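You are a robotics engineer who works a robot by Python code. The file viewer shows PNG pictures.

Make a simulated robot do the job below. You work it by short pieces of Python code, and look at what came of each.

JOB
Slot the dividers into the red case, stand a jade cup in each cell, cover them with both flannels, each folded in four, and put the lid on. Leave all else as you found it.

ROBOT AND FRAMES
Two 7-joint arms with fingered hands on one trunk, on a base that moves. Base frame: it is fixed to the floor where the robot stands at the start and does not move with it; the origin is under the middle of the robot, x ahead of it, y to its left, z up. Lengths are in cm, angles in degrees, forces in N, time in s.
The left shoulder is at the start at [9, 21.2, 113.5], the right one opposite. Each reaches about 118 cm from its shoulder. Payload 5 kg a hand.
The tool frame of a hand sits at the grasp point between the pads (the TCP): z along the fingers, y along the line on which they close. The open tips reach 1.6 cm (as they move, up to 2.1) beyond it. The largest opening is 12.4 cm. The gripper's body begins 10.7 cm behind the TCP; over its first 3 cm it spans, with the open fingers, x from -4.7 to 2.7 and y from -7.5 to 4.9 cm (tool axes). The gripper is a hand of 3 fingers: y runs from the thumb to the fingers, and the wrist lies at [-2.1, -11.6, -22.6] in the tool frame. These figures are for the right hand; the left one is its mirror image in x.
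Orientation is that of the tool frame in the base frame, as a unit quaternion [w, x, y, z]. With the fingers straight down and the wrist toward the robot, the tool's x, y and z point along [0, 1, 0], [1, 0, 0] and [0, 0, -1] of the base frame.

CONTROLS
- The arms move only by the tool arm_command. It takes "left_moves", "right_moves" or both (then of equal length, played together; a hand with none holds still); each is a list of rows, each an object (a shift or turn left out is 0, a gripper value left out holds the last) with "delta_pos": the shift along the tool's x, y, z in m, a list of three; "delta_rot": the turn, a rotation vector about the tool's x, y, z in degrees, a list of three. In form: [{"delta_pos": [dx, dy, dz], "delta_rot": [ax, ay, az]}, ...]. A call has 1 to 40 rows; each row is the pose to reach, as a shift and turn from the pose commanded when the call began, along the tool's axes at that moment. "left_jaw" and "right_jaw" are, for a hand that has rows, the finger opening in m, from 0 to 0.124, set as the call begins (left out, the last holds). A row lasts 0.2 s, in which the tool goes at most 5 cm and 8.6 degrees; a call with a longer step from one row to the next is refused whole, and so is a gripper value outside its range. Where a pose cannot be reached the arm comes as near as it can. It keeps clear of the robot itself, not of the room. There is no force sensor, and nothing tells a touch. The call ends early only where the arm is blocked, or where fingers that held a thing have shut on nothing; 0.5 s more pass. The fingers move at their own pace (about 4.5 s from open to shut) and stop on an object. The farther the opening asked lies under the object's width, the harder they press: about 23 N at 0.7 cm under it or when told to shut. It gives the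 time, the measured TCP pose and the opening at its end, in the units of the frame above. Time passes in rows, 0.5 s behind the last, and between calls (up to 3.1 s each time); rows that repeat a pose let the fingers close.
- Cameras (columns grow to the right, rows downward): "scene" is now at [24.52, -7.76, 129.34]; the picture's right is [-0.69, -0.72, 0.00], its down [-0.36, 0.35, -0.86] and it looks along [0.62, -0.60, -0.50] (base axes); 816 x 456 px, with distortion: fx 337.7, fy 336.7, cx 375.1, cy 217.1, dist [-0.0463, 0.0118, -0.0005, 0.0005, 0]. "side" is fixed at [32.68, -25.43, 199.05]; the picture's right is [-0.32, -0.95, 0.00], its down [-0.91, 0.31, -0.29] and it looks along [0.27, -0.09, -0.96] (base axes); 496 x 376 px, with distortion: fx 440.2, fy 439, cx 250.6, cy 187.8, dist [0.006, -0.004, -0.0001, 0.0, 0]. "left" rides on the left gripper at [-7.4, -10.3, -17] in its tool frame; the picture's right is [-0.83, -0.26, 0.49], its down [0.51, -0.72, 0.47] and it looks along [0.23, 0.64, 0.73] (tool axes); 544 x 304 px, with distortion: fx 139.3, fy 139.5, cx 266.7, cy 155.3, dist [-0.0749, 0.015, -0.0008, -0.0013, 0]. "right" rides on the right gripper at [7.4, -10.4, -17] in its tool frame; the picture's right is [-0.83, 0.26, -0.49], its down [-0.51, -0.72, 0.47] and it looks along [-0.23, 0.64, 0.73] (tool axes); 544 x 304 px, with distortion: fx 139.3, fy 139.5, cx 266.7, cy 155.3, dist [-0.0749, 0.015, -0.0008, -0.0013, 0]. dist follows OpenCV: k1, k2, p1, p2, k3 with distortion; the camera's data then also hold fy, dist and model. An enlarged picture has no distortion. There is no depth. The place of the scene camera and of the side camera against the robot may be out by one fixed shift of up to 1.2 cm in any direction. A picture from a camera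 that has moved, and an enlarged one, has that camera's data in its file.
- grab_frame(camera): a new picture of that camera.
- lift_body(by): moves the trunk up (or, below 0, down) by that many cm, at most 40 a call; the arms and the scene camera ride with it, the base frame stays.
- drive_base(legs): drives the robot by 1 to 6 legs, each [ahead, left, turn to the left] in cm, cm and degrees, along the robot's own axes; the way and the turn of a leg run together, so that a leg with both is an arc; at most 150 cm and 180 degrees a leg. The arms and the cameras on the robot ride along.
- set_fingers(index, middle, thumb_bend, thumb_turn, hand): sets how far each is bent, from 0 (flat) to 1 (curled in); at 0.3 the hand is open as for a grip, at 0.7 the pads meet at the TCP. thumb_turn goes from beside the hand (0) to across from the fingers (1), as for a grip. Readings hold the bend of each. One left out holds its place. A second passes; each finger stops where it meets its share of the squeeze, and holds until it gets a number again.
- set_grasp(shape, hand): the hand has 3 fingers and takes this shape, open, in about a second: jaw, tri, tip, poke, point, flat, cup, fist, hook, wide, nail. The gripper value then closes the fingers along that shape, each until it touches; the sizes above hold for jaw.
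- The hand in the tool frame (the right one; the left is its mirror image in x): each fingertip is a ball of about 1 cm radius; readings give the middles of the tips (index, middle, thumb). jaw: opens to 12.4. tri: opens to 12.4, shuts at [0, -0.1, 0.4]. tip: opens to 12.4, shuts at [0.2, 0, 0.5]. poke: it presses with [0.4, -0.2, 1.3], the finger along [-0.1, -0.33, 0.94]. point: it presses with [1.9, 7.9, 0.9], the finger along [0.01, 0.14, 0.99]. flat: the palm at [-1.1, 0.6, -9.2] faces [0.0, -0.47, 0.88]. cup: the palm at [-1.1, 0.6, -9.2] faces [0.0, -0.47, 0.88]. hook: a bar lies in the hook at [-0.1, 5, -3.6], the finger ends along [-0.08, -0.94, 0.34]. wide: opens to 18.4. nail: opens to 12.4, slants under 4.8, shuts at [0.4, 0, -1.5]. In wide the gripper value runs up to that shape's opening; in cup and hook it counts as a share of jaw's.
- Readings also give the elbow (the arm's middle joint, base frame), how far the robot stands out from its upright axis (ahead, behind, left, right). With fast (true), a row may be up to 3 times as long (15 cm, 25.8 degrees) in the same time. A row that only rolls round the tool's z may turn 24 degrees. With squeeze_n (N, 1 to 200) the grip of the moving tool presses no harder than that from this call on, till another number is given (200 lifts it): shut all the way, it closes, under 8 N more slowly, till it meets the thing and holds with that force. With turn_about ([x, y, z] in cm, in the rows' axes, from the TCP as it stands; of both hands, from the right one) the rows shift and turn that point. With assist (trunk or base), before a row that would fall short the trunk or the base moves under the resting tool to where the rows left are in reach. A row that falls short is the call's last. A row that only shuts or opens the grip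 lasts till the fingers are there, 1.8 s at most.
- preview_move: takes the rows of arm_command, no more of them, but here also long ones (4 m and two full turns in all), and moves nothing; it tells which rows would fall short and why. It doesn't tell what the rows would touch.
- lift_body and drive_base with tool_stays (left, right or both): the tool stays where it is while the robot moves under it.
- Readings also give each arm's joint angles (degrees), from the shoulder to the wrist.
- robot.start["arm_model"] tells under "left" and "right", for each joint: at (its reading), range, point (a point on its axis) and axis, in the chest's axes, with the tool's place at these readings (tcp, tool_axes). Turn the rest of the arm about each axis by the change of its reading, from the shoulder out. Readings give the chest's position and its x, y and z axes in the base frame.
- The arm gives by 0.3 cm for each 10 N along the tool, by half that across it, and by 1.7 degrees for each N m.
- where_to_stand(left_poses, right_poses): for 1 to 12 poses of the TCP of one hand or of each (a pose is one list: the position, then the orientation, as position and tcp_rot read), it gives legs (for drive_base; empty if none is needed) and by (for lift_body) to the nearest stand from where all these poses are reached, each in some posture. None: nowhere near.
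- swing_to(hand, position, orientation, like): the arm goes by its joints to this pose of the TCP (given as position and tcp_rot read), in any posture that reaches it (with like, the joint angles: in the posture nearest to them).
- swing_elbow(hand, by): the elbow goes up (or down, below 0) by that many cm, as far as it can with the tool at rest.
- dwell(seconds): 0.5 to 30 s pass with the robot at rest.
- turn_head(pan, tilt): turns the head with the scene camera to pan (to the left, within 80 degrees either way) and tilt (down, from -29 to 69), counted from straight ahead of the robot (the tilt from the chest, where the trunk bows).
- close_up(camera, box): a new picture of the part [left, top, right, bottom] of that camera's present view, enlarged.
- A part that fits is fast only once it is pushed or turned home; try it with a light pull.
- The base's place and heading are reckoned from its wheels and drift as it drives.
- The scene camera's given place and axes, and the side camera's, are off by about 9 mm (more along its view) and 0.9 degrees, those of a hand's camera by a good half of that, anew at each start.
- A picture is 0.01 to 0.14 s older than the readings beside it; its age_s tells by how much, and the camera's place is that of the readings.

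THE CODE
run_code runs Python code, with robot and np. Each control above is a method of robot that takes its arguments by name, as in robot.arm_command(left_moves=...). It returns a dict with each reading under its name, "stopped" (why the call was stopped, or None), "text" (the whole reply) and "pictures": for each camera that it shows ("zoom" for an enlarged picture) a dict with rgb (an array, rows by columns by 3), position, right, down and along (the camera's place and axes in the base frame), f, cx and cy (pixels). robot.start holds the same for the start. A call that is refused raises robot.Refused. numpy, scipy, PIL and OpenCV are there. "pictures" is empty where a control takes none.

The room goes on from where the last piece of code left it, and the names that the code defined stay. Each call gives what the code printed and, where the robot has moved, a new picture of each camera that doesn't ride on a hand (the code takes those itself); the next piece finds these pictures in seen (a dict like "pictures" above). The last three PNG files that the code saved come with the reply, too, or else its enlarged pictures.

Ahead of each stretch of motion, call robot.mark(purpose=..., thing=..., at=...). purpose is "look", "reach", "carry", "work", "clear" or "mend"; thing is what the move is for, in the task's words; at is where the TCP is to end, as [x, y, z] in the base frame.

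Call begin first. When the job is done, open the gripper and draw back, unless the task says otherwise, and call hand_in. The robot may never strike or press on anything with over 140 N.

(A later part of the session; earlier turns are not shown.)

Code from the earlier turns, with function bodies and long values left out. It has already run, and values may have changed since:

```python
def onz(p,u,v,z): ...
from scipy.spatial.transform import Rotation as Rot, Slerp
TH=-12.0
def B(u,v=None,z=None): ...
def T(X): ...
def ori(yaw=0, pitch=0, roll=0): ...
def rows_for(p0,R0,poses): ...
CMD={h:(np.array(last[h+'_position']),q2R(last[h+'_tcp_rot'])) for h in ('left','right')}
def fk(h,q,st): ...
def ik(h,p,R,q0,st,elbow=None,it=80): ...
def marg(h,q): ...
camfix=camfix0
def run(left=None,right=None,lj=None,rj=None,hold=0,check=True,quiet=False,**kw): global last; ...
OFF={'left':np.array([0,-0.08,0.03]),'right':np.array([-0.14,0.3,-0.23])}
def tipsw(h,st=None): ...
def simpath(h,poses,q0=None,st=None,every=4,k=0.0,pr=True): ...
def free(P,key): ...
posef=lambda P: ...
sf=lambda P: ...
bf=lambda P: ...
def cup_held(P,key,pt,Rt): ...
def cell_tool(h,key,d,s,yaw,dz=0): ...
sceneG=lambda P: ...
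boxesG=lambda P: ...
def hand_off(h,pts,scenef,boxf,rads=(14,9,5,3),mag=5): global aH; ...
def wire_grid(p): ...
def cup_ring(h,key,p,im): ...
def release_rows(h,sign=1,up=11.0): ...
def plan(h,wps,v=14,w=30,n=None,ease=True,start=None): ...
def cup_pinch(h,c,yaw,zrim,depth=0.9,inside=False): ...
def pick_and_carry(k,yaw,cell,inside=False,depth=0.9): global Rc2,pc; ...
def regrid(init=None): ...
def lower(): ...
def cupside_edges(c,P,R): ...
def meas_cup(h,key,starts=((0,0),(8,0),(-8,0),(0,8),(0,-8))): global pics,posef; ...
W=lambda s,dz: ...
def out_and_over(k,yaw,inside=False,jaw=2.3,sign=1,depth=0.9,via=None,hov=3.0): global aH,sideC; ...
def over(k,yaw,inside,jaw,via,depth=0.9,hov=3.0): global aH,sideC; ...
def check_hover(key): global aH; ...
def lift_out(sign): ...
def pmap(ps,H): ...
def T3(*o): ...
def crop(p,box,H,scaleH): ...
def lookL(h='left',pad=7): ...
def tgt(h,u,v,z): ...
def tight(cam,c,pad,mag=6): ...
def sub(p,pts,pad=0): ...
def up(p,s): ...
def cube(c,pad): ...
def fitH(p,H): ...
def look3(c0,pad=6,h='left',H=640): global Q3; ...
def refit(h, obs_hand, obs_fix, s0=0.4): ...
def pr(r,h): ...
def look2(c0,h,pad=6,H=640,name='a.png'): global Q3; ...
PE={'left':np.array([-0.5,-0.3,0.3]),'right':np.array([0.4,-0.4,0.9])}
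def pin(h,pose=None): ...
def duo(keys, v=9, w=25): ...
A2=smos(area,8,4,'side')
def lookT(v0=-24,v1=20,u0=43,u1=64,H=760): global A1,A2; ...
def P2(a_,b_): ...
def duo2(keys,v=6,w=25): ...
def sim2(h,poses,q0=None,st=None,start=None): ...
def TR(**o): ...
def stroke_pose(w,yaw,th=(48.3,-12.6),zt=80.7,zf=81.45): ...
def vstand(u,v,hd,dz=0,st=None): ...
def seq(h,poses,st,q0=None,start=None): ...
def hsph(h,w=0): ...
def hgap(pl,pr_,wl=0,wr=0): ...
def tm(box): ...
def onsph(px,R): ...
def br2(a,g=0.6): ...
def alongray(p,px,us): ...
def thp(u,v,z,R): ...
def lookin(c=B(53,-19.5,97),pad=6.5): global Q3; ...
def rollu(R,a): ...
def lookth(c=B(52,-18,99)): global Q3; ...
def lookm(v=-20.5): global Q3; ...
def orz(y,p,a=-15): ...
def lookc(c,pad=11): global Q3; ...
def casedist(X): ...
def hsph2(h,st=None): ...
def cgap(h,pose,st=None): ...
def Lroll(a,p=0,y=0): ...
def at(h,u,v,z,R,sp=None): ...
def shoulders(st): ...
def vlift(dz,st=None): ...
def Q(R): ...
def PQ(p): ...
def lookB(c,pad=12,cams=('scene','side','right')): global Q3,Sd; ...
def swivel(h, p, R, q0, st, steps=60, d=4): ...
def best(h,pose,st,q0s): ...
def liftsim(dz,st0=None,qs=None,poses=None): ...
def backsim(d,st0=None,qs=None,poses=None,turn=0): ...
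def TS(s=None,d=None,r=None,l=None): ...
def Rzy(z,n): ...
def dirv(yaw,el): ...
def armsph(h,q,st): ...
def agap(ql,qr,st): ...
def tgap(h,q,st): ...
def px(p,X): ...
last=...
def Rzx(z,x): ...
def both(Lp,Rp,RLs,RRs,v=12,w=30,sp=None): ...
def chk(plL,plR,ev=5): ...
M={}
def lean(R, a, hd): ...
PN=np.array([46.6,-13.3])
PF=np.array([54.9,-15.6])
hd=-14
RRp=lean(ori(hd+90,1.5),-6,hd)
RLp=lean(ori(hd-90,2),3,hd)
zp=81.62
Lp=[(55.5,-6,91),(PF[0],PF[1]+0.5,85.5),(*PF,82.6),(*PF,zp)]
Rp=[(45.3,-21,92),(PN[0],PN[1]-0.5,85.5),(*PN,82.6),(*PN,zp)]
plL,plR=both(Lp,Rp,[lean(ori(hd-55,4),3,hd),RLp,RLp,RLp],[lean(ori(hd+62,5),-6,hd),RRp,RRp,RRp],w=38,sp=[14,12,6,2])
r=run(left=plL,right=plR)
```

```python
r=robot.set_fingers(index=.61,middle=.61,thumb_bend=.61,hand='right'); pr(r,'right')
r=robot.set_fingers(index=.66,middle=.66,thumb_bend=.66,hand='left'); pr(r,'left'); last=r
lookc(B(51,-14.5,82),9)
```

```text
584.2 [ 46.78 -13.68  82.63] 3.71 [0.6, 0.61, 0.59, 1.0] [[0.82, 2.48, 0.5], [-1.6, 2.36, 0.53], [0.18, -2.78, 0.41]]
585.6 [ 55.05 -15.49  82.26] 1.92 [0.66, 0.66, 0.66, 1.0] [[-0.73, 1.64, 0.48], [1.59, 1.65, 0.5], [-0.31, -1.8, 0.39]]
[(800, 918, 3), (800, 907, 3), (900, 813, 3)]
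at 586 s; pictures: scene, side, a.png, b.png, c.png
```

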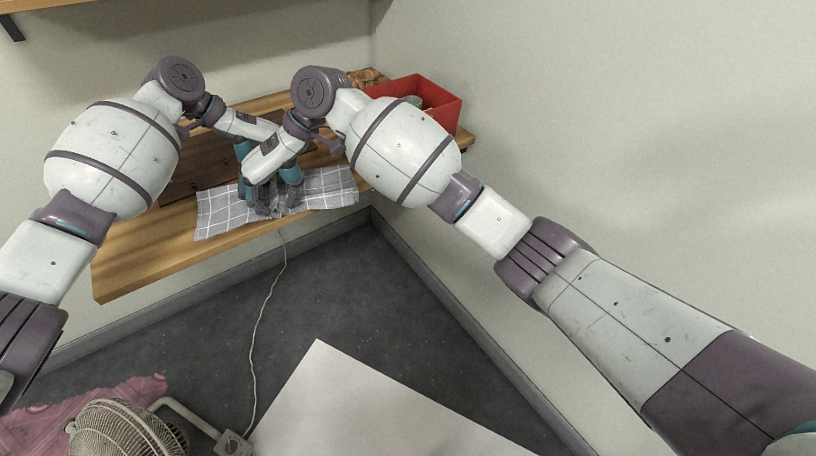

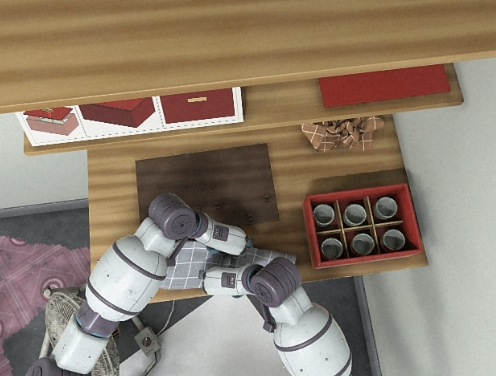

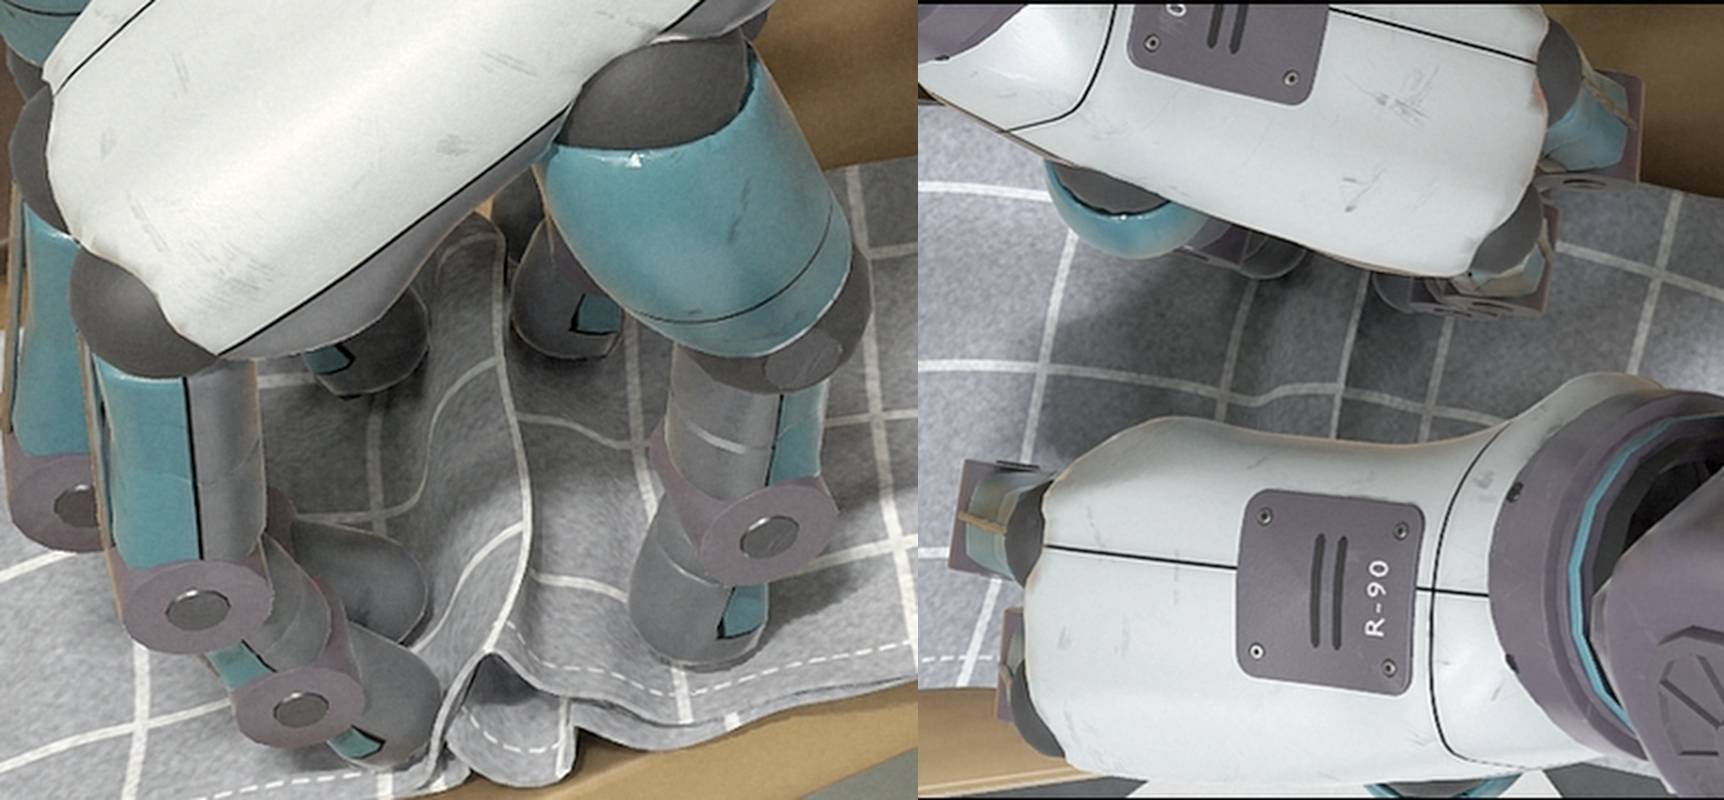

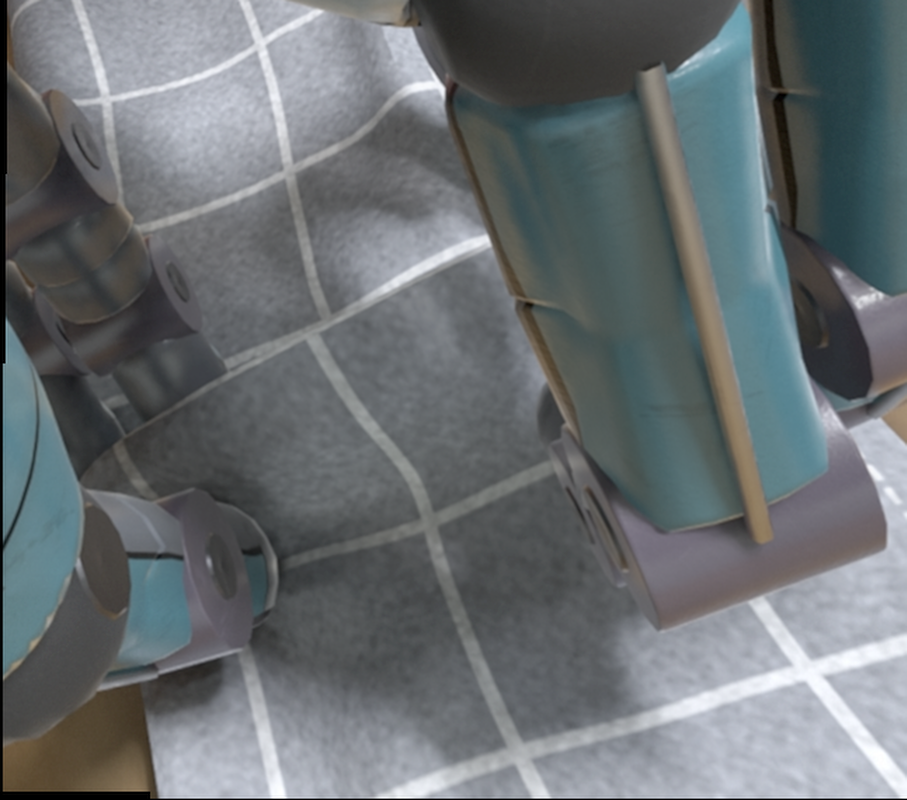

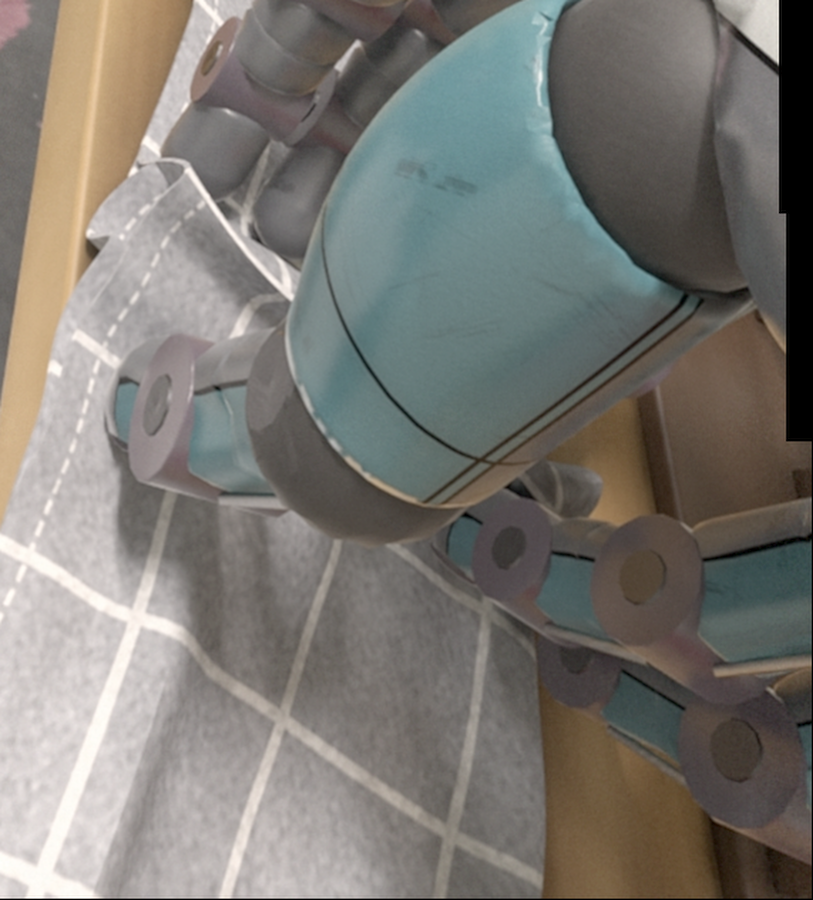

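```python
r=robot.set_fingers(index=.76,middle=.74,thumb_bend=.73,hand='right'); pr(r,'right')
r=robot.set_fingers(index=.76,middle=.74,thumb_bend=.73,hand='left'); pr(r,'left'); pr(r,'right'); last=r
lookc(B(50,-14.3,82),7)
```

```text
587.0 [ 46.83 -13.75  82.65] 0.61 [0.72, 0.73, 0.7, 1.0] [[0.98, 0.72, -0.04], [-1.55, 0.39, -0.2], [0.3, -1.12, 0.4]]
588.4 [ 54.99 -15.62  82.2 ] 0.6 [0.71, 0.73, 0.69, 1.0] [[-0.91, 0.83, 0.2], [1.48, 0.38, -0.17], [-0.5, -1.31, 0.42]]
588.4 [ 46.86 -13.68  82.6 ] 0.6 [0.72, 0.73, 0.7, 1.0] [[1.0, 0.77, 0.04], [-1.53, 0.29, -0.16], [0.19, -1.22, 0.4]]
[(800, 926, 3), (800, 868, 3), (900, 786, 3)]
at 588 s; pictures: scene, side, a.png, b.png, c.png
```

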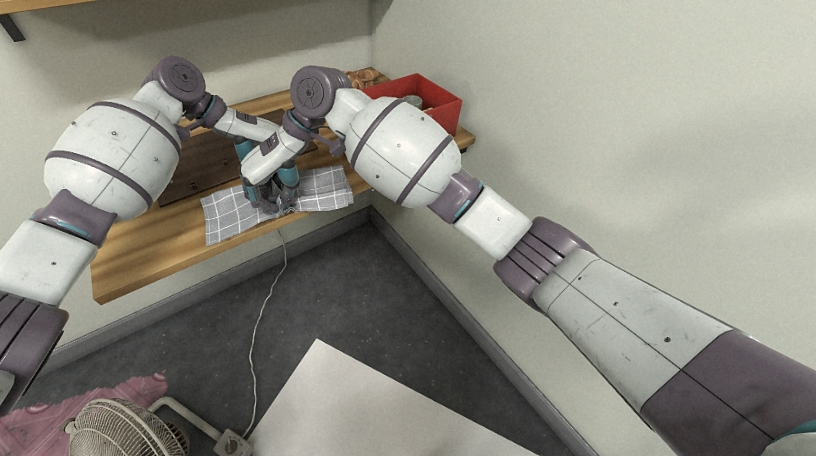

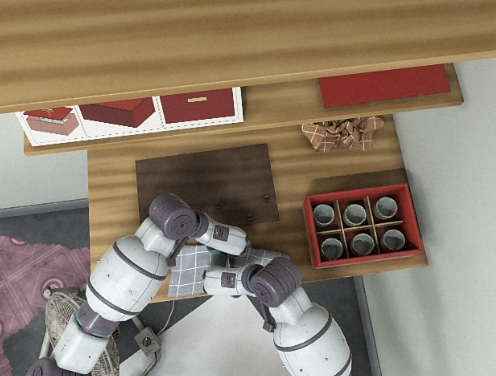

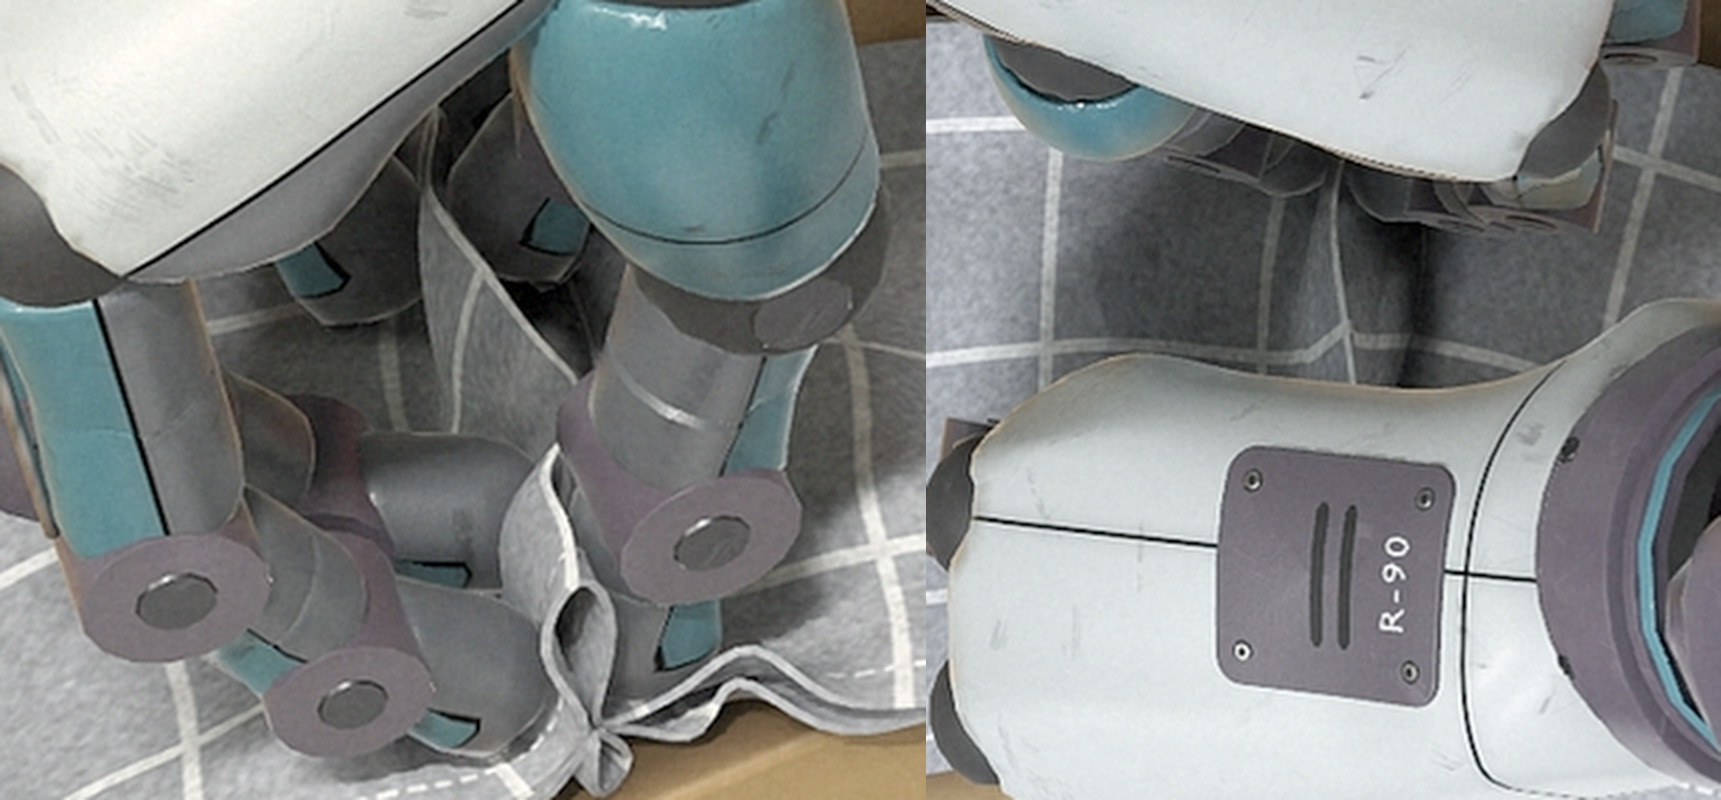

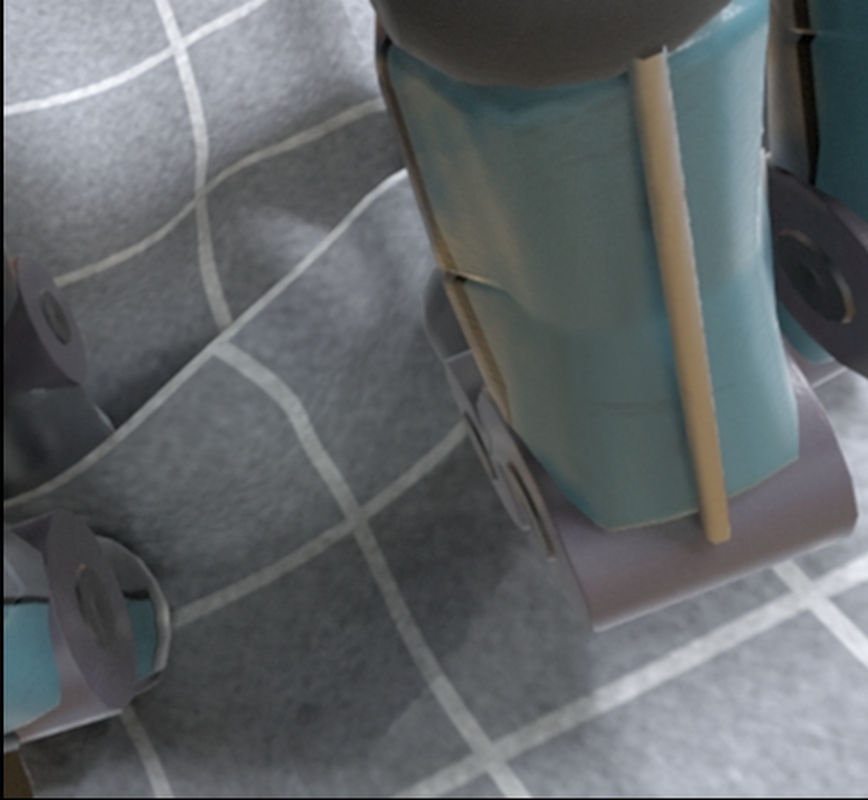

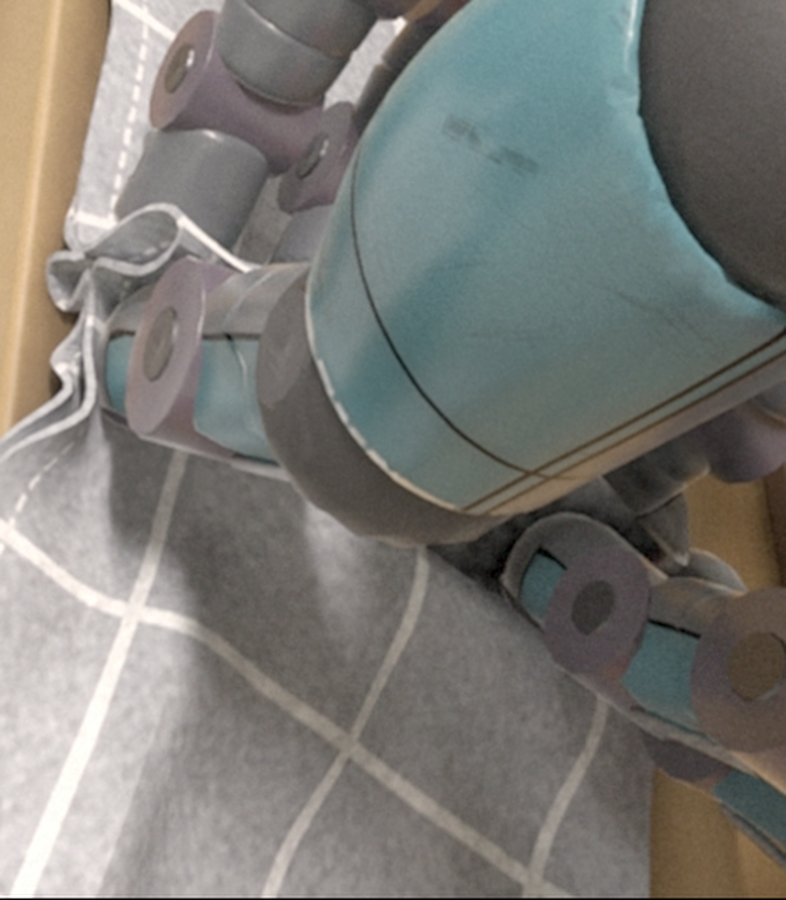

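```python
PE['left']=np.array([-0.3,-0.35,0.2]);PE['right']=np.array([0.3,-0.35,0.2])
l,r_=pin('left'),pin('right'); print(l,r_)
d1=np.array([0.8,-1.5,6.0])
plL,plR=both([l+d1],[r_+d1],[CMD['left'][1]],[CMD['right'][1]],v=5)
robot.mark(purpose='carry',thing='grey flannel',at=[float(x) for x in B(52,-57,90)])
r=run(left=plL,right=plR)
if r: lookc(B(49,-15.5,85),9)
```

```text
[ 54.51 -15.14  81.73] [ 46.02 -13.52  81.66]
t 590.8 None
left T [ 55.83 -17.07  87.88] err [-0.03 -0.08 -0.01] 0.2 open 0.59 q [ 94  16 -44  62  82 -86 -54] elb [ 30.  23. 100.]
  tips [[-0.84, 0.63, 0.07], [1.57, 0.21, -0.31], [-0.5, -1.39, 0.41]] [0.72, 0.73, 0.69, 1.0]
right T [ 47.61 -15.16  88.16] err [-0.01  0.01 -0.04] 0.1 open 0.59 q [ 84  21 -40  86  75 -86 -49] elb [  6. -41.  93.]
  tips [[0.75, 0.42, -0.12], [-1.48, 0.05, -0.28], [0.12, -1.51, 0.53]] [0.73, 0.73, 0.7, 1.0]
[(800, 890, 3), (800, 957, 3), (900, 779, 3)]
at 591 s; pictures: scene, side, a.png, b.png, c.png
```

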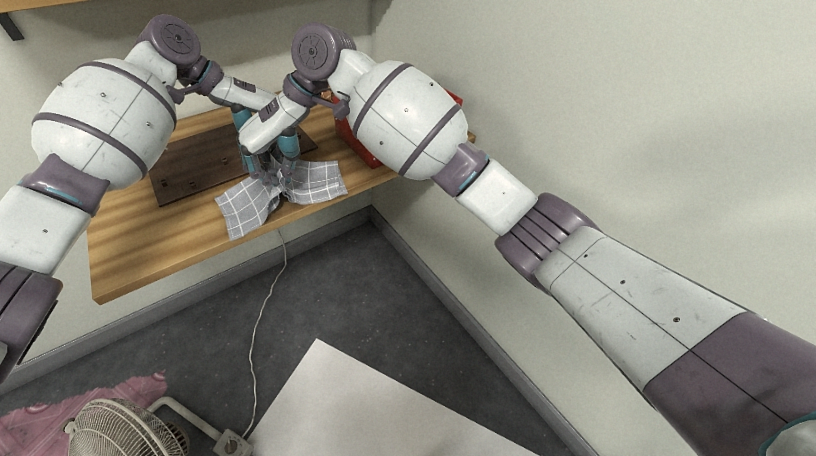

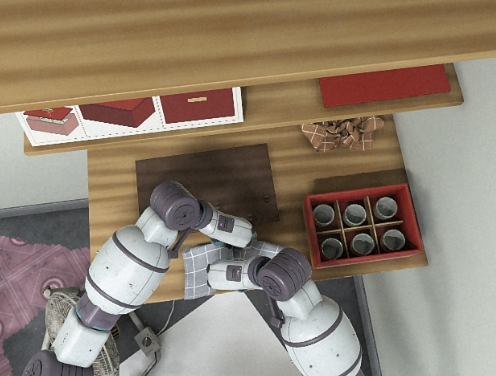

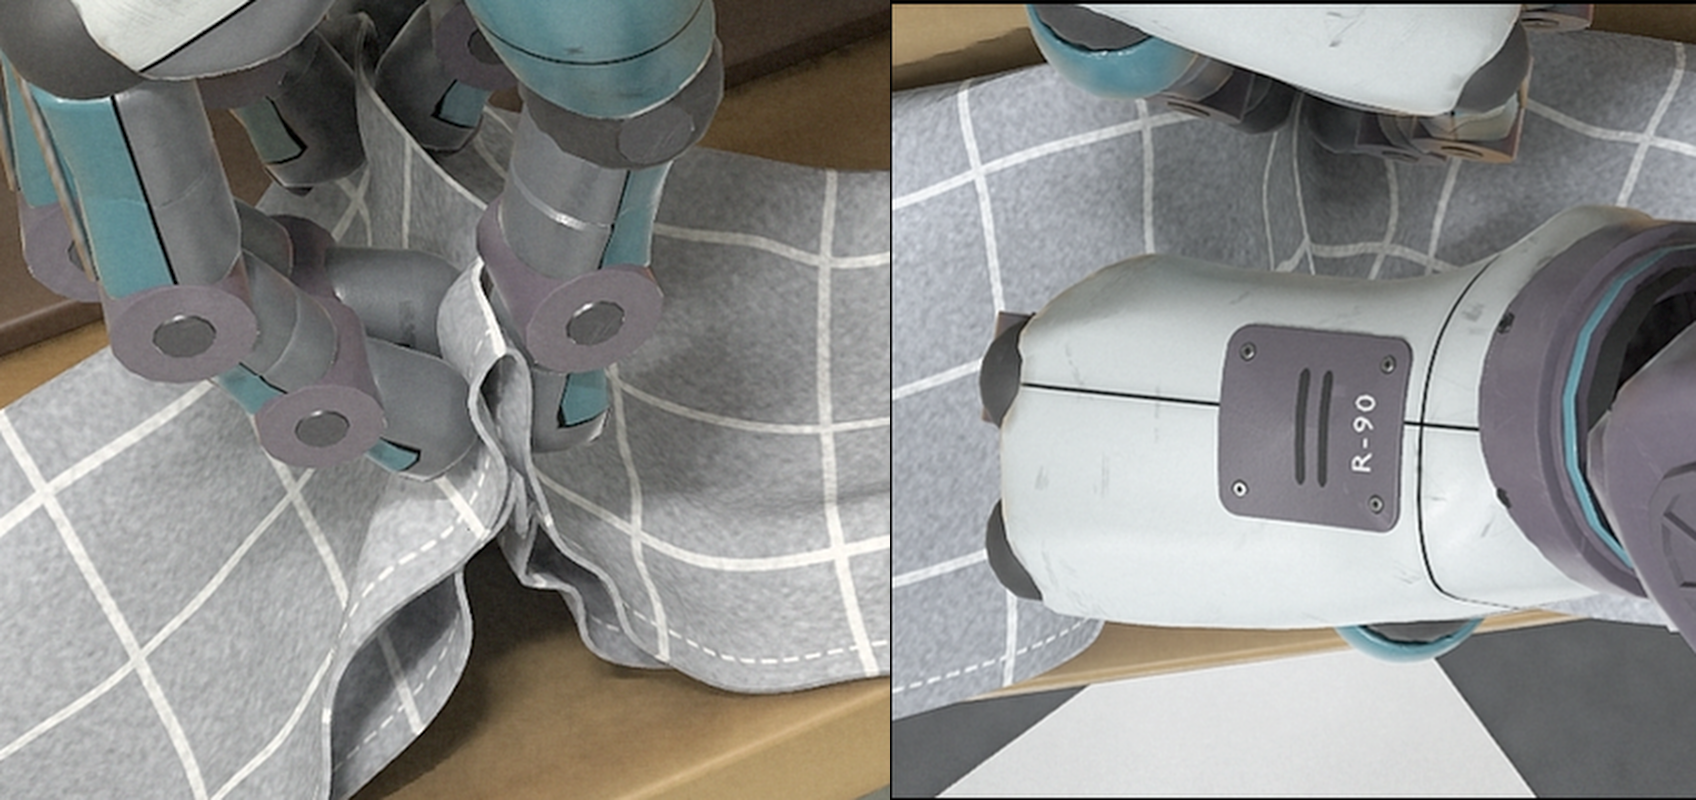

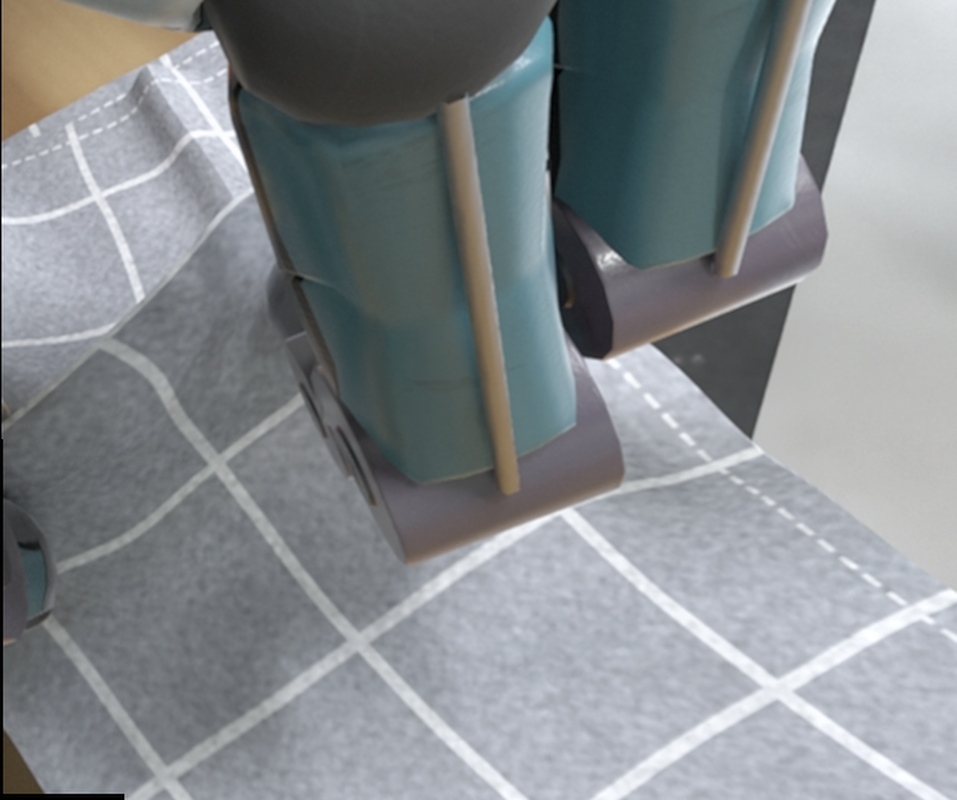

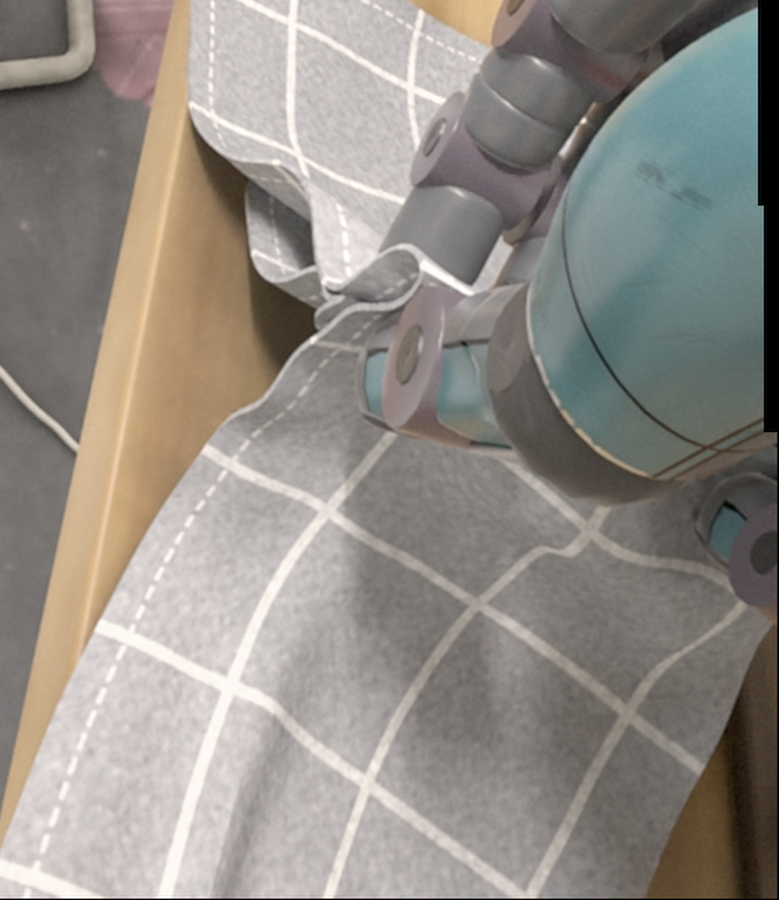

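```python
l,r_=pin('left'),pin('right'); DP=np.linalg.norm((l-r_)[:2]); print(DP)
UL,UR=56.1+DP/2,56.1-DP/2
def wgap(q,st,h='right'):
    a=armsph(h,q,st); return round(float((T(a[:,:3])[:,1]+68.3-a[:,3]).min()),1)
RLh=lean(ori(-90,5),4,0); RRh=lean(ori(84,0),-10,0)
hL,hR=at('left',UL,-31,100.5,RLh),at('right',UR,-31,100.5,RRh)
q0={h:simpath(h,plan(h,[p]),pr=False)[-1][0] for h,p in (('left',hL),('right',hR))}; print(q0)
stC,qC=backsim(21,qs=dict(q0),poses={'left':hL,'right':hR}); print(qC,shoulders(stC))
res=[]
for yw in (55,65,75,85):
  for ln in (18,23,28):
    for lr in (-12,-20,-28):
      for pl_ in (0,12):
        RR=lean(lean(ori(yw,0),ln,90),lr,0); RL=lean(ori(-88,pl_),5,0)
        pR=at('right',UR,-57,89.6,RR);pL=at('left',UL,-57,89.6,RL)
        o=simpath('right',plan('right',[pR],start=hR),q0=qC['right'],st=stC,pr=False); q,P=o[-1]
        ql=simpath('left',plan('left',[pL],start=hL),q0=qC['left'],st=stC,pr=False)[-1][0]
        res.append((yw,ln,lr,pl_,wgap(q,stC),float(hgap(pL,pR,2.5,2.5)[0]),agap(ql,q,stC)[0],cgap('right',pR)[0],cgap('left',pL)[0],round(marg('right',q)),round(marg('left',ql)),T(P[3]).round().tolist()))
for x in sorted(res,key=lambda x:-min(x[4],x[6],x[7]*2,x[9]/2))[:16]: print(x)
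```

```text
8.635368738375641
{'left': array([110.15,  -0.03, -43.94,  35.99,  78.05, -78.86, -45.48]), 'right': array([ 98.3 ,  23.71, -35.58,  67.29,  84.37, -98.03, -69.86])}
{'left': array([ 93.24,  16.31, -45.42,  91.58,  74.32, -83.16, -12.92]), 'right': array([ 81.76,  37.06, -28.67, 108.44,  91.13, -97.48, -47.64])} (array([  6.1,  19.1, 118.8]), array([ -6. , -21.5, 118.8]))
(55, 23, -28, 0, -1.3, 3.8, 3.8, 0.4, 0.7, 31, 9, [-5.0, -63.0, 94.0])
(55, 23, -28, 12, -1.3, 3.8, 3.8, 0.4, 0.9, 31, 14, [-5.0, -63.0, 94.0])
(55, 28, -28, 0, -1.5, 3.7, 3.6, 0.4, 0.7, 29, 9, [-4.0, -63.0, 95.0])
(55, 28, -28, 12, -1.5, 3.7, 3.6, 0.4, 0.9, 29, 14, [-4.0, -63.0, 95.0])
(55, 18, -28, 0, -1.7, 3.9, 3.8, 0.5, 0.7, 34, 9, [-5.0, -62.0, 94.0])
(55, 18, -28, 12, -1.7, 3.8, 3.9, 0.5, 0.9, 34, 14, [-5.0, -62.0, 94.0])
(65, 23, -28, 0, -1.9, 3.9, 3.7, 0.7, 0.7, 33, 9, [-3.0, -63.0, 95.0])
(65, 23, -28, 12, -1.9, 3.9, 3.8, 0.7, 0.9, 33, 14, [-3.0, -63.0, 95.0])
(85, 23, -12, 0, -1.9, 2.7, 2.7, 2.1, 0.7, 20, 9, [7.0, -63.0, 99.0])
(85, 23, -12, 12, -1.9, 3.6, 3.6, 2.1, 0.9, 20, 14, [7.0, -63.0, 99.0])
(55, 18, -20, 0, -2.0, 3.3, 3.2, 0.7, 0.7, 37, 9, [-2.0, -63.0, 95.0])
(55, 18, -20, 12, -2.0, 3.4, 3.3, 0.7, 0.9, 37, 14, [-2.0, -63.0, 95.0])
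(55, 23, -20, 0, -2.0, 3.1, 3.0, 0.7, 0.7, 34, 9, [-1.0, -63.0, 96.0])
(55, 23, -20, 12, -2.0, 3.2, 3.1, 0.7, 0.9, 34, 14, [-1.0, -63.0, 96.0])
(85, 28, -12, 0, -2.0, 1.9, 1.9, 2.1, 0.7, 19, 9, [7.0, -63.0, 100.0])
(85, 28, -12, 12, -2.0, 3.3, 3.3, 2.1, 0.9, 19, 14, [7.0, -63.0, 100.0])
at 591 s; pictures: none, as the robot has not moved
```

```python
for d in (16,21):
  stC,qC=backsim(d,qs=dict(q0),poses={'left':hL,'right':hR})
  for yw,ln,lr in [(85,24,-12),(80,24,-20),(70,22,-20),(85,22,-5)]:
    RR=lean(lean(ori(yw,0),ln,90),lr,0); pR=at('right',UR,-57,89.6,RR)
    q=simpath('right',plan('right',[pR],start=hR),q0=qC['right'],st=stC,pr=False)[-1][0]
    S=swivel('right',*pR,q,stC,steps=70,d=5); S.sort(key=lambda s:s[1][3][2])
    print(d,(yw,ln,lr),cgap('right',pR))
    print('   ',[(round(P[3][2]),round(T(P[3])[1]),wgap(q,stC),round(marg('right',q))) for q,P in S[::max(1,len(S)//14)]])
```

```text
16 (85, 24, -12) (2.1, 1, 3.6)
    [(91, -51, 3.2, 2), (92, -54, 3.2, 5), (94, -56, 2.2, 9), (96, -58, 1.3, 13), (99, -60, 0.5, 18), (101, -61, -0.2, 22), (104, -62, -1.2, 25), (106, -63, -2.1, 29), (108, -64, -2.9, 33), (111, -65, -3.4, 36), (113, -65, -3.8, 39), (115, -65, -4.0, 42), (117, -65, -4.1, 45), (119, -65, -4.1, 48), (121, -65, -4.0, 43), (123, -65, -3.7, 36), (126, -65, -3.3, 28), (128, -64, -2.7, 21), (130, -63, -1.9, 15), (132, -62, -1.0, 8), (134, -61, -0.1, 2)]
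16 (80, 24, -20) (1.6, 9, 3.6)
    [(85, -44, 3.2, 1), (87, -48, 3.2, 6), (89, -52, 3.2, 12), (92, -56, 2.0, 18), (96, -59, 0.6, 25), (100, -62, -0.7, 32), (103, -64, -2.6, 38), (107, -65, -3.8, 43), (110, -66, -4.6, 48), (113, -66, -5.1, 48), (116, -67, -5.3, 48), (119, -67, -5.3, 47), (122, -66, -5.1, 38), (125, -66, -4.6, 27), (128, -65, -3.8, 16), (132, -64, -2.7, 6)]
16 (70, 22, -20) (1.2, 9, 2.8)
    [(84, -40, 2.4, 2), (84, -43, 2.4, 5), (85, -48, 2.4, 10), (88, -52, 2.4, 16), (91, -56, 1.8, 23), (94, -59, 0.2, 30), (98, -62, -1.0, 37), (102, -64, -2.7, 43), (106, -65, -4.0, 47), (109, -66, -4.9, 47), (112, -67, -5.4, 47), (115, -67, -5.7, 47), (118, -67, -5.8, 47), (121, -67, -5.7, 42), (123, -67, -5.4, 30), (126, -66, -4.8, 20), (130, -65, -3.9, 10), (133, -64, -2.7, 1)]
16 (85, 22, -5) (2.3, 1, 2.8)
    [(94, -53, 2.3, 0), (96, -55, 2.0, 4), (98, -57, 1.1, 8), (100, -59, 0.4, 12), (102, -60, -0.3, 16), (105, -62, -0.8, 19), (107, -62, -1.2, 23), (109, -63, -1.9, 26), (111, -64, -2.4, 30), (114, -64, -2.8, 33), (116, -64, -3.0, 36), (118, -64, -3.1, 39), (120, -64, -3.0, 42), (122, -64, -2.8, 40), (124, -64, -2.4, 33), (126, -63, -1.9, 26), (129, -62, -1.2, 19), (131, -62, -0.8, 12), (133, -60, -0.3, 6)]
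21 (85, 24, -12) (2.1, 1, 3.6)
    [(90, -55, 2.7, 2), (92, -57, 1.6, 6), (94, -60, 0.6, 11), (97, -62, -0.3, 15), (99, -63, -1.9, 20), (102, -65, -3.3, 24), (105, -66, -4.4, 27), (107, -66, -5.2, 31), (109, -67, -5.8, 34), (111, -68, -6.2, 37), (113, -68, -6.5, 40), (115, -68, -6.7, 43), (117, -68, -6.8, 46), (119, -68, -6.8, 46), (121, -68, -6.7, 42), (123, -68, -6.5, 35), (125, -67, -6.1, 28), (127, -67, -5.7, 21), (130, -66, -5.0, 14), (132, -65, -4.2, 7), (134, -64, -3.1, 1)]
21 (80, 24, -20) (1.6, 9, 3.6)
    [(84, -47, 3.2, 0), (86, -52, 3.2, 6), (89, -56, 2.2, 13), (92, -60, 0.4, 20), (97, -63, -1.6, 28), (101, -65, -3.9, 34), (105, -67, -5.4, 40), (108, -68, -6.4, 40), (111, -68, -7.0, 40), (114, -69, -7.4, 40), (116, -69, -7.6, 40), (119, -69, -7.6, 40), (121, -69, -7.5, 38), (124, -68, -7.2, 27), (127, -68, -6.6, 16), (131, -67, -5.6, 6)]
21 (70, 22, -20) (1.2, 9, 2.8)
    [(82, -43, 2.4, 1), (83, -48, 2.4, 6), (85, -53, 2.4, 13), (88, -57, 1.3, 20), (93, -61, -0.4, 28), (97, -64, -2.3, 35), (101, -66, -4.5, 39), (105, -67, -5.9, 39), (109, -68, -6.8, 39), (111, -69, -7.3, 39), (114, -69, -7.6, 39), (116, -69, -7.8, 39), (118, -69, -7.8, 39), (121, -69, -7.8, 39), (123, -69, -7.5, 28), (126, -68, -7.1, 17), (129, -68, -6.3, 6)]
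21 (85, 22, -5) (2.3, 1, 2.8)
    [(93, -57, 1.3, 1), (95, -59, 0.3, 5), (98, -61, -0.5, 9), (100, -63, -1.3, 13), (103, -64, -2.6, 17), (105, -65, -3.7, 21), (107, -66, -4.5, 25), (110, -66, -5.1, 28), (112, -67, -5.5, 31), (114, -67, -5.8, 34), (116, -67, -6.0, 37), (118, -67, -6.0, 40), (120, -67, -6.0, 43), (122, -67, -5.8, 40), (124, -67, -5.5, 33), (126, -66, -5.0, 25), (129, -66, -4.4, 18), (131, -65, -3.6, 11), (133, -64, -2.6, 5)]
at 591 s; pictures: none, as the robot has not moved
```

```python
def Rr(yw,ln,lr): return lean(lean(ori(yw,0),ln,90),lr,0)
def combkeys(vE=-57,zE=90.0):
    return [(-36.5,98.3),(-44,95),(-51.7,92),(vE,zE)]
def simseq(RH,RF,d=16,sw=None,verbose=True):
    hL,hR=at('left',UL,-30.5,100.5,RLh),at('right',UR,-30.5,100.5,RH)
    q0={h:simpath(h,plan(h,[p]),pr=False)[-1][0] for h,p in (('left',hL),('right',hR))}
    stC,qC=backsim(d,qs=dict(q0),poses={'left':hL,'right':hR})
    if sw:
        S=swivel('right',*hR,qC['right'],stC,steps=50,d=2); qC['right']=min(S,key=lambda s:abs(s[1][3][2]-sw))[0]
    K=combkeys(); fr=[.3,.6,.85,1]; Sl=Slerp([0,1],Rot.from_matrix([RH,RF]))
    pl=plan('right',[at('right',UR,v,z,Sl(f).as_matrix()) for (v,z),f in zip(K,fr)],start=hR); o=simpath('right',pl,q0=qC['right'],st=stC,pr=False)
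    print('hang',q0['right'].round(),'m',round(marg('right',q0['left'])),'after drive elb',T(fk('right',qC['right'],stC)[2][3]).round(),'m',round(marg('right',qC['right'])),'end',o[-1][0].round(),T(o[-1][1][3]).round(),'wall',min(wgap(q,stC) for q,_ in o),'minm',round(min(marg('right',q) for q,_ in o)),'case',min(cgap('right',p)[0] for p in pl))
for RH in [(82,0,-20),(82,24,-20),(70,20,-25),(60,0,-25),(90,0,-30)]:
    for sw in (None,85):
        print(RH,sw,end=' '); simseq(Rr(*RH),Rr(80,24,-20),sw=sw)
```

```text
(82, 0, -20) None hang [ 93.  27. -33.  77.  82. -90. -70.] m 24 after drive elb [ 12. -55.  96.] m 25 end [ 76.  50. -29.  96.  72. -86. -74.] [  3. -61.  99.] wall -0.3 minm 24 case 1.8
(82, 0, -20) 85 hang [ 93.  27. -33.  77.  82. -90. -70.] m 24 after drive elb [ 19. -41.  87.] m 0 end [  68.   32.   -5.   96.   54. -104.  -83.] [  9. -52.  89.] wall 3.2 minm 0 case 1.8
(82, 24, -20) None hang [ 98.  27. -44.  85.  64. -92. -59.] m 24 after drive elb [ 16. -56. 101.] m 17 end [ 78.  52. -33.  96.  74. -83. -73.] [  2. -62. 100.] wall -0.9 minm 17 case 1.8
(82, 24, -20) 85 hang [ 98.  27. -44.  85.  64. -92. -59.] m 24 after drive elb [ 19. -45.  91.] m 0 end [  69.   37.  -10.   96.   58. -100.  -81.] [  7. -55.  91.] wall 2.8 minm 0 case 1.8
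(70, 20, -25) None hang [ 92.  30. -39.  92.  60. -83. -50.] m 24 after drive elb [ 12. -57.  98.] m 25 end [ 77.  52. -33.  96.  74. -83. -73.] [  2. -62. 100.] wall -0.8 minm 25 case 1.8
(70, 20, -25) 85 hang [ 92.  30. -39.  92.  60. -83. -50.] m 24 after drive elb [ 18. -38.  85.] m 1 end [  68.   29.   -2.   96.   50. -107.  -86.] [ 10. -50.  88.] wall 3.2 minm 1 case 1.8
(60, 0, -25) None hang [ 85.  30. -28.  89.  74. -76. -51.] m 24 after drive elb [  7. -56.  93.] m 28 end [ 76.  51. -30.  96.  72. -85. -74.] [  3. -61.  99.] wall -0.3 minm 28 case 1.8
(60, 0, -25) 85 hang [ 85.  30. -28.  89.  74. -76. -51.] m 24 after drive elb [ 12. -45.  85.] m 19 end [ 69.  38. -12.  96.  60. -98. -79.] [  6. -56.  91.] wall 2.3 minm 15 case 1.8
(90, 0, -30) None hang [ 90.  29. -32.  82.  83. -87. -81.] m 24 after drive elb [ 10. -56.  95.] m 29 end [ 76.  50. -29.  96.  72. -86. -74.] [  3. -61.  99.] wall -0.3 minm 28 case 1.8
(90, 0, -30) 85 hang [ 90.  29. -32.  82.  83. -87. -81.] m 24 after drive elb [ 18. -39.  85.] m 0 end [  68.   29.   -2.   96.   50. -107.  -86.] [ 10. -50.  88.] wall 3.2 minm 0 case 1.8
at 591 s; pictures: none, as the robot has not moved
```

```python
def simseq(RH,RF,d=16,turn=0,side=0,sw=None):
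    hL,hR=at('left',UL,-30.5,100.5,RLh),at('right',UR,-30.5,100.5,RH)
    qC={h:simpath(h,plan(h,[p]),pr=False)[-1][0] for h,p in (('left',hL),('right',hR))}
    x,y,h0=last['robot x, y, heading']; b=T(np.array([x,y,0.])); hd0=h0-TH; a=np.radians(hd0+turn/2)
    for k in np.linspace(0,1,10)[1:]:
        stC=vstand(b[0]+k*(d*np.cos(a)-side*np.sin(a)),b[1]+k*(d*np.sin(a)+side*np.cos(a)),hd0+k*turn)
        for h,p in (('left',hL),('right',hR)): qC[h]=ik(h,*p,qC[h],stC,it=10)[0]
    K=combkeys(); fr=[.3,.6,.85,1]; Sl=Slerp([0,1],Rot.from_matrix([RH,RF]))
    pl=plan('right',[at('right',UR,v,z,Sl(f).as_matrix()) for (v,z),f in zip(K,fr)],start=hR); o=simpath('right',pl,q0=qC['right'],st=stC,pr=False)
    ol=simpath('left',plan('left',[at('left',UL,-57,89.3,lean(ori(-88,12),4,0))],start=hL),q0=qC['left'],st=stC,pr=False)
    print(shoulders(stC),'R',o[-1][0].round(),T(o[-1][1][3]).round(),'wall',min(wgap(q,stC) for q,_ in o),'L q4',ol[-1][0][3].round(),agap(ol[-1][0],o[-1][0],stC)[0])
for d,t,sd in [(16,0,0),(12,-15,0),(14,-15,0),(16,-20,4),(12,-25,0),(16,-25,6)]:
    print(d,t,sd,end=' '); simseq(Rr(78,5,-22),Rr(80,24,-20),d,t,sd)
```

```text
16 0 0 (array([  1.3,  20.5, 118.8]), array([-10.8, -20. , 118.8])) R [ 76.  51. -30.  96.  72. -85. -74.] [  3. -62.  99.] wall -0.4 L q4 42.0 3.6
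12 -15 0 (array([  1.1,  16. , 118.8]), array([-21.1, -20.1, 118.8])) R [ 92.  27. -45.  79.  68. -85. -79.] [  2. -58. 100.] wall 1.4 L q4 53.0 3.6
14 -15 0 (array([  2.9,  15.2, 118.8]), array([-19.3, -20.9, 118.8])) R [ 90.  29. -44.  83.  68. -86. -77.] [  2. -59.  99.] wall 0.8 L q4 59.0 3.6
16 -20 4 (array([  7.4,  15.7, 118.8]), array([-17.9, -18.3, 118.8])) R [ 91.  26. -46.  82.  69. -86. -80.] [  2. -57.  99.] wall 1.7 L q4 67.0 3.6
12 -25 0 (array([  2.7,  11.7, 118.8]), array([-25.4, -19.9, 118.8])) R [ 97.  14. -51.  70.  67. -84. -82.] [  2. -56. 102.] wall 2.3 L q4 65.0 3.6
16 -25 6 (array([  9.1,  15. , 118.8]), array([-19. , -16.6, 118.8])) R [ 93.  21. -48.  79.  69. -86. -82.] [  2. -55. 100.] wall 2.5 L q4 71.0 3.6
at 591 s; pictures: none, as the robot has not moved
```

```python
RH=Rr(80,4,-20); l,r_=pin('left'),pin('right')
def linepts(c,hdg,z,d=DP): e=np.array([np.cos(np.radians(hdg)),np.sin(np.radians(hdg))])*d/2; return (*(np.array(c)+e),z),(*(np.array(c)-e),z)
ks=[linepts((53,-19),-7,96.5),linepts((55,-24.5),-2,100.3),linepts((56.1,-29.5),0,100.7)]
plL,plR=both([k[0] for k in ks],[k[1] for k in ks],[lean(ori(-98,3),4,0),lean(ori(-92,5),4,0),RLh],[Rr(78,2,-13),Rr(80,3,-18),RH],v=9,w=25)
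chk(plL,plR,6); print(min(hgap(a,b,0,0)[0] for a,b in zip(plL,plR)))
r=run(left=plL,right=plR,hold=2)
if r:
    for _ in range(8): robot.grab_frame(camera='side')
    lookc(B(54,-29.5,93),12)
```

```text
5 [ 57. -19.  95.] [ 99  14 -43  59  82 -87 -47] m 28 e 0.0 elb [ 31.  21. 104.] wr [ 63.  -7. 117.]
   11 [ 60. -26. 101.] [106   7 -43  49  79 -82 -43] m 30 e 0.0 elb [ 32.  15. 109.] wr [ 64. -12. 122.]
   15 [ 61. -30. 101.] [109   2 -44  39  78 -80 -44] m 25 e 0.0 elb [ 31.  11. 112.] wr [ 65. -16. 122.]
   5 [ 49. -18.  96.] [ 88  22 -38  88  76 -89 -51] m 26 e 0.0 elb [  7. -42.  97.] wr [ 44. -29. 118.]
   11 [ 52. -25. 101.] [ 93  25 -35  83  78 -89 -61] m 26 e 0.0 elb [  7. -45. 101.] wr [ 44. -36. 123.]
   15 [ 53. -30. 101.] [ 93  27 -34  80  78 -89 -65] m 26 e 0.0 elb [  7. -46. 101.] wr [ 45. -40. 123.]
n 16 dist [8.6, 8.6, 8.6, 8.6, 8.6, 8.6, 8.6, 8.6]
agap (3.0, (10, 10)) tab 6.5 6.2 case (10.2, 8, 22.4)
every row is in reach
left fingertips at the last pose, as now bent (base frame): [[52.5, -42.3, 100.9], [55.0, -42.3, 101.1], [53.3, -40.4, 100.4]]
right fingertips at the last pose, as now bent (base frame): [[44.7, -39.2, 101.1], [46.4, -40.3, 102.1], [44.7
3.0
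t 594.9 None
left T [ 61.07 -29.8  100.88] err [ 0.01 -0.03  0.01] 0.3 open 0.59 q [109   2 -44  40  78 -80 -44] elb [ 31.  11. 112.]
  tips [[-0.84, 0.63, 0.07], [1.57, 0.21, -0.31], [-0.5, -1.39, 0.41]] [0.72, 0.73, 0.69, 1.0]
right T [ 52.48 -29.64 101.24] err [-0.02 -0.02 -0.05] 0.3 open 0.59 q [ 93  27 -34  80  78 -89 -65] elb [  7. -46. 101.]
  tips [[0.75, 0.42, -0.12], [-1.48, 0.05, -0.28], [0.12, -1.51, 0.53]] [0.73, 0.73, 0.7, 1.0]
[(800, 690, 3), (800, 852, 3), (900, 855, 3)]
at 596 s; pictures: scene, side, a.png, b.png, c.png
```

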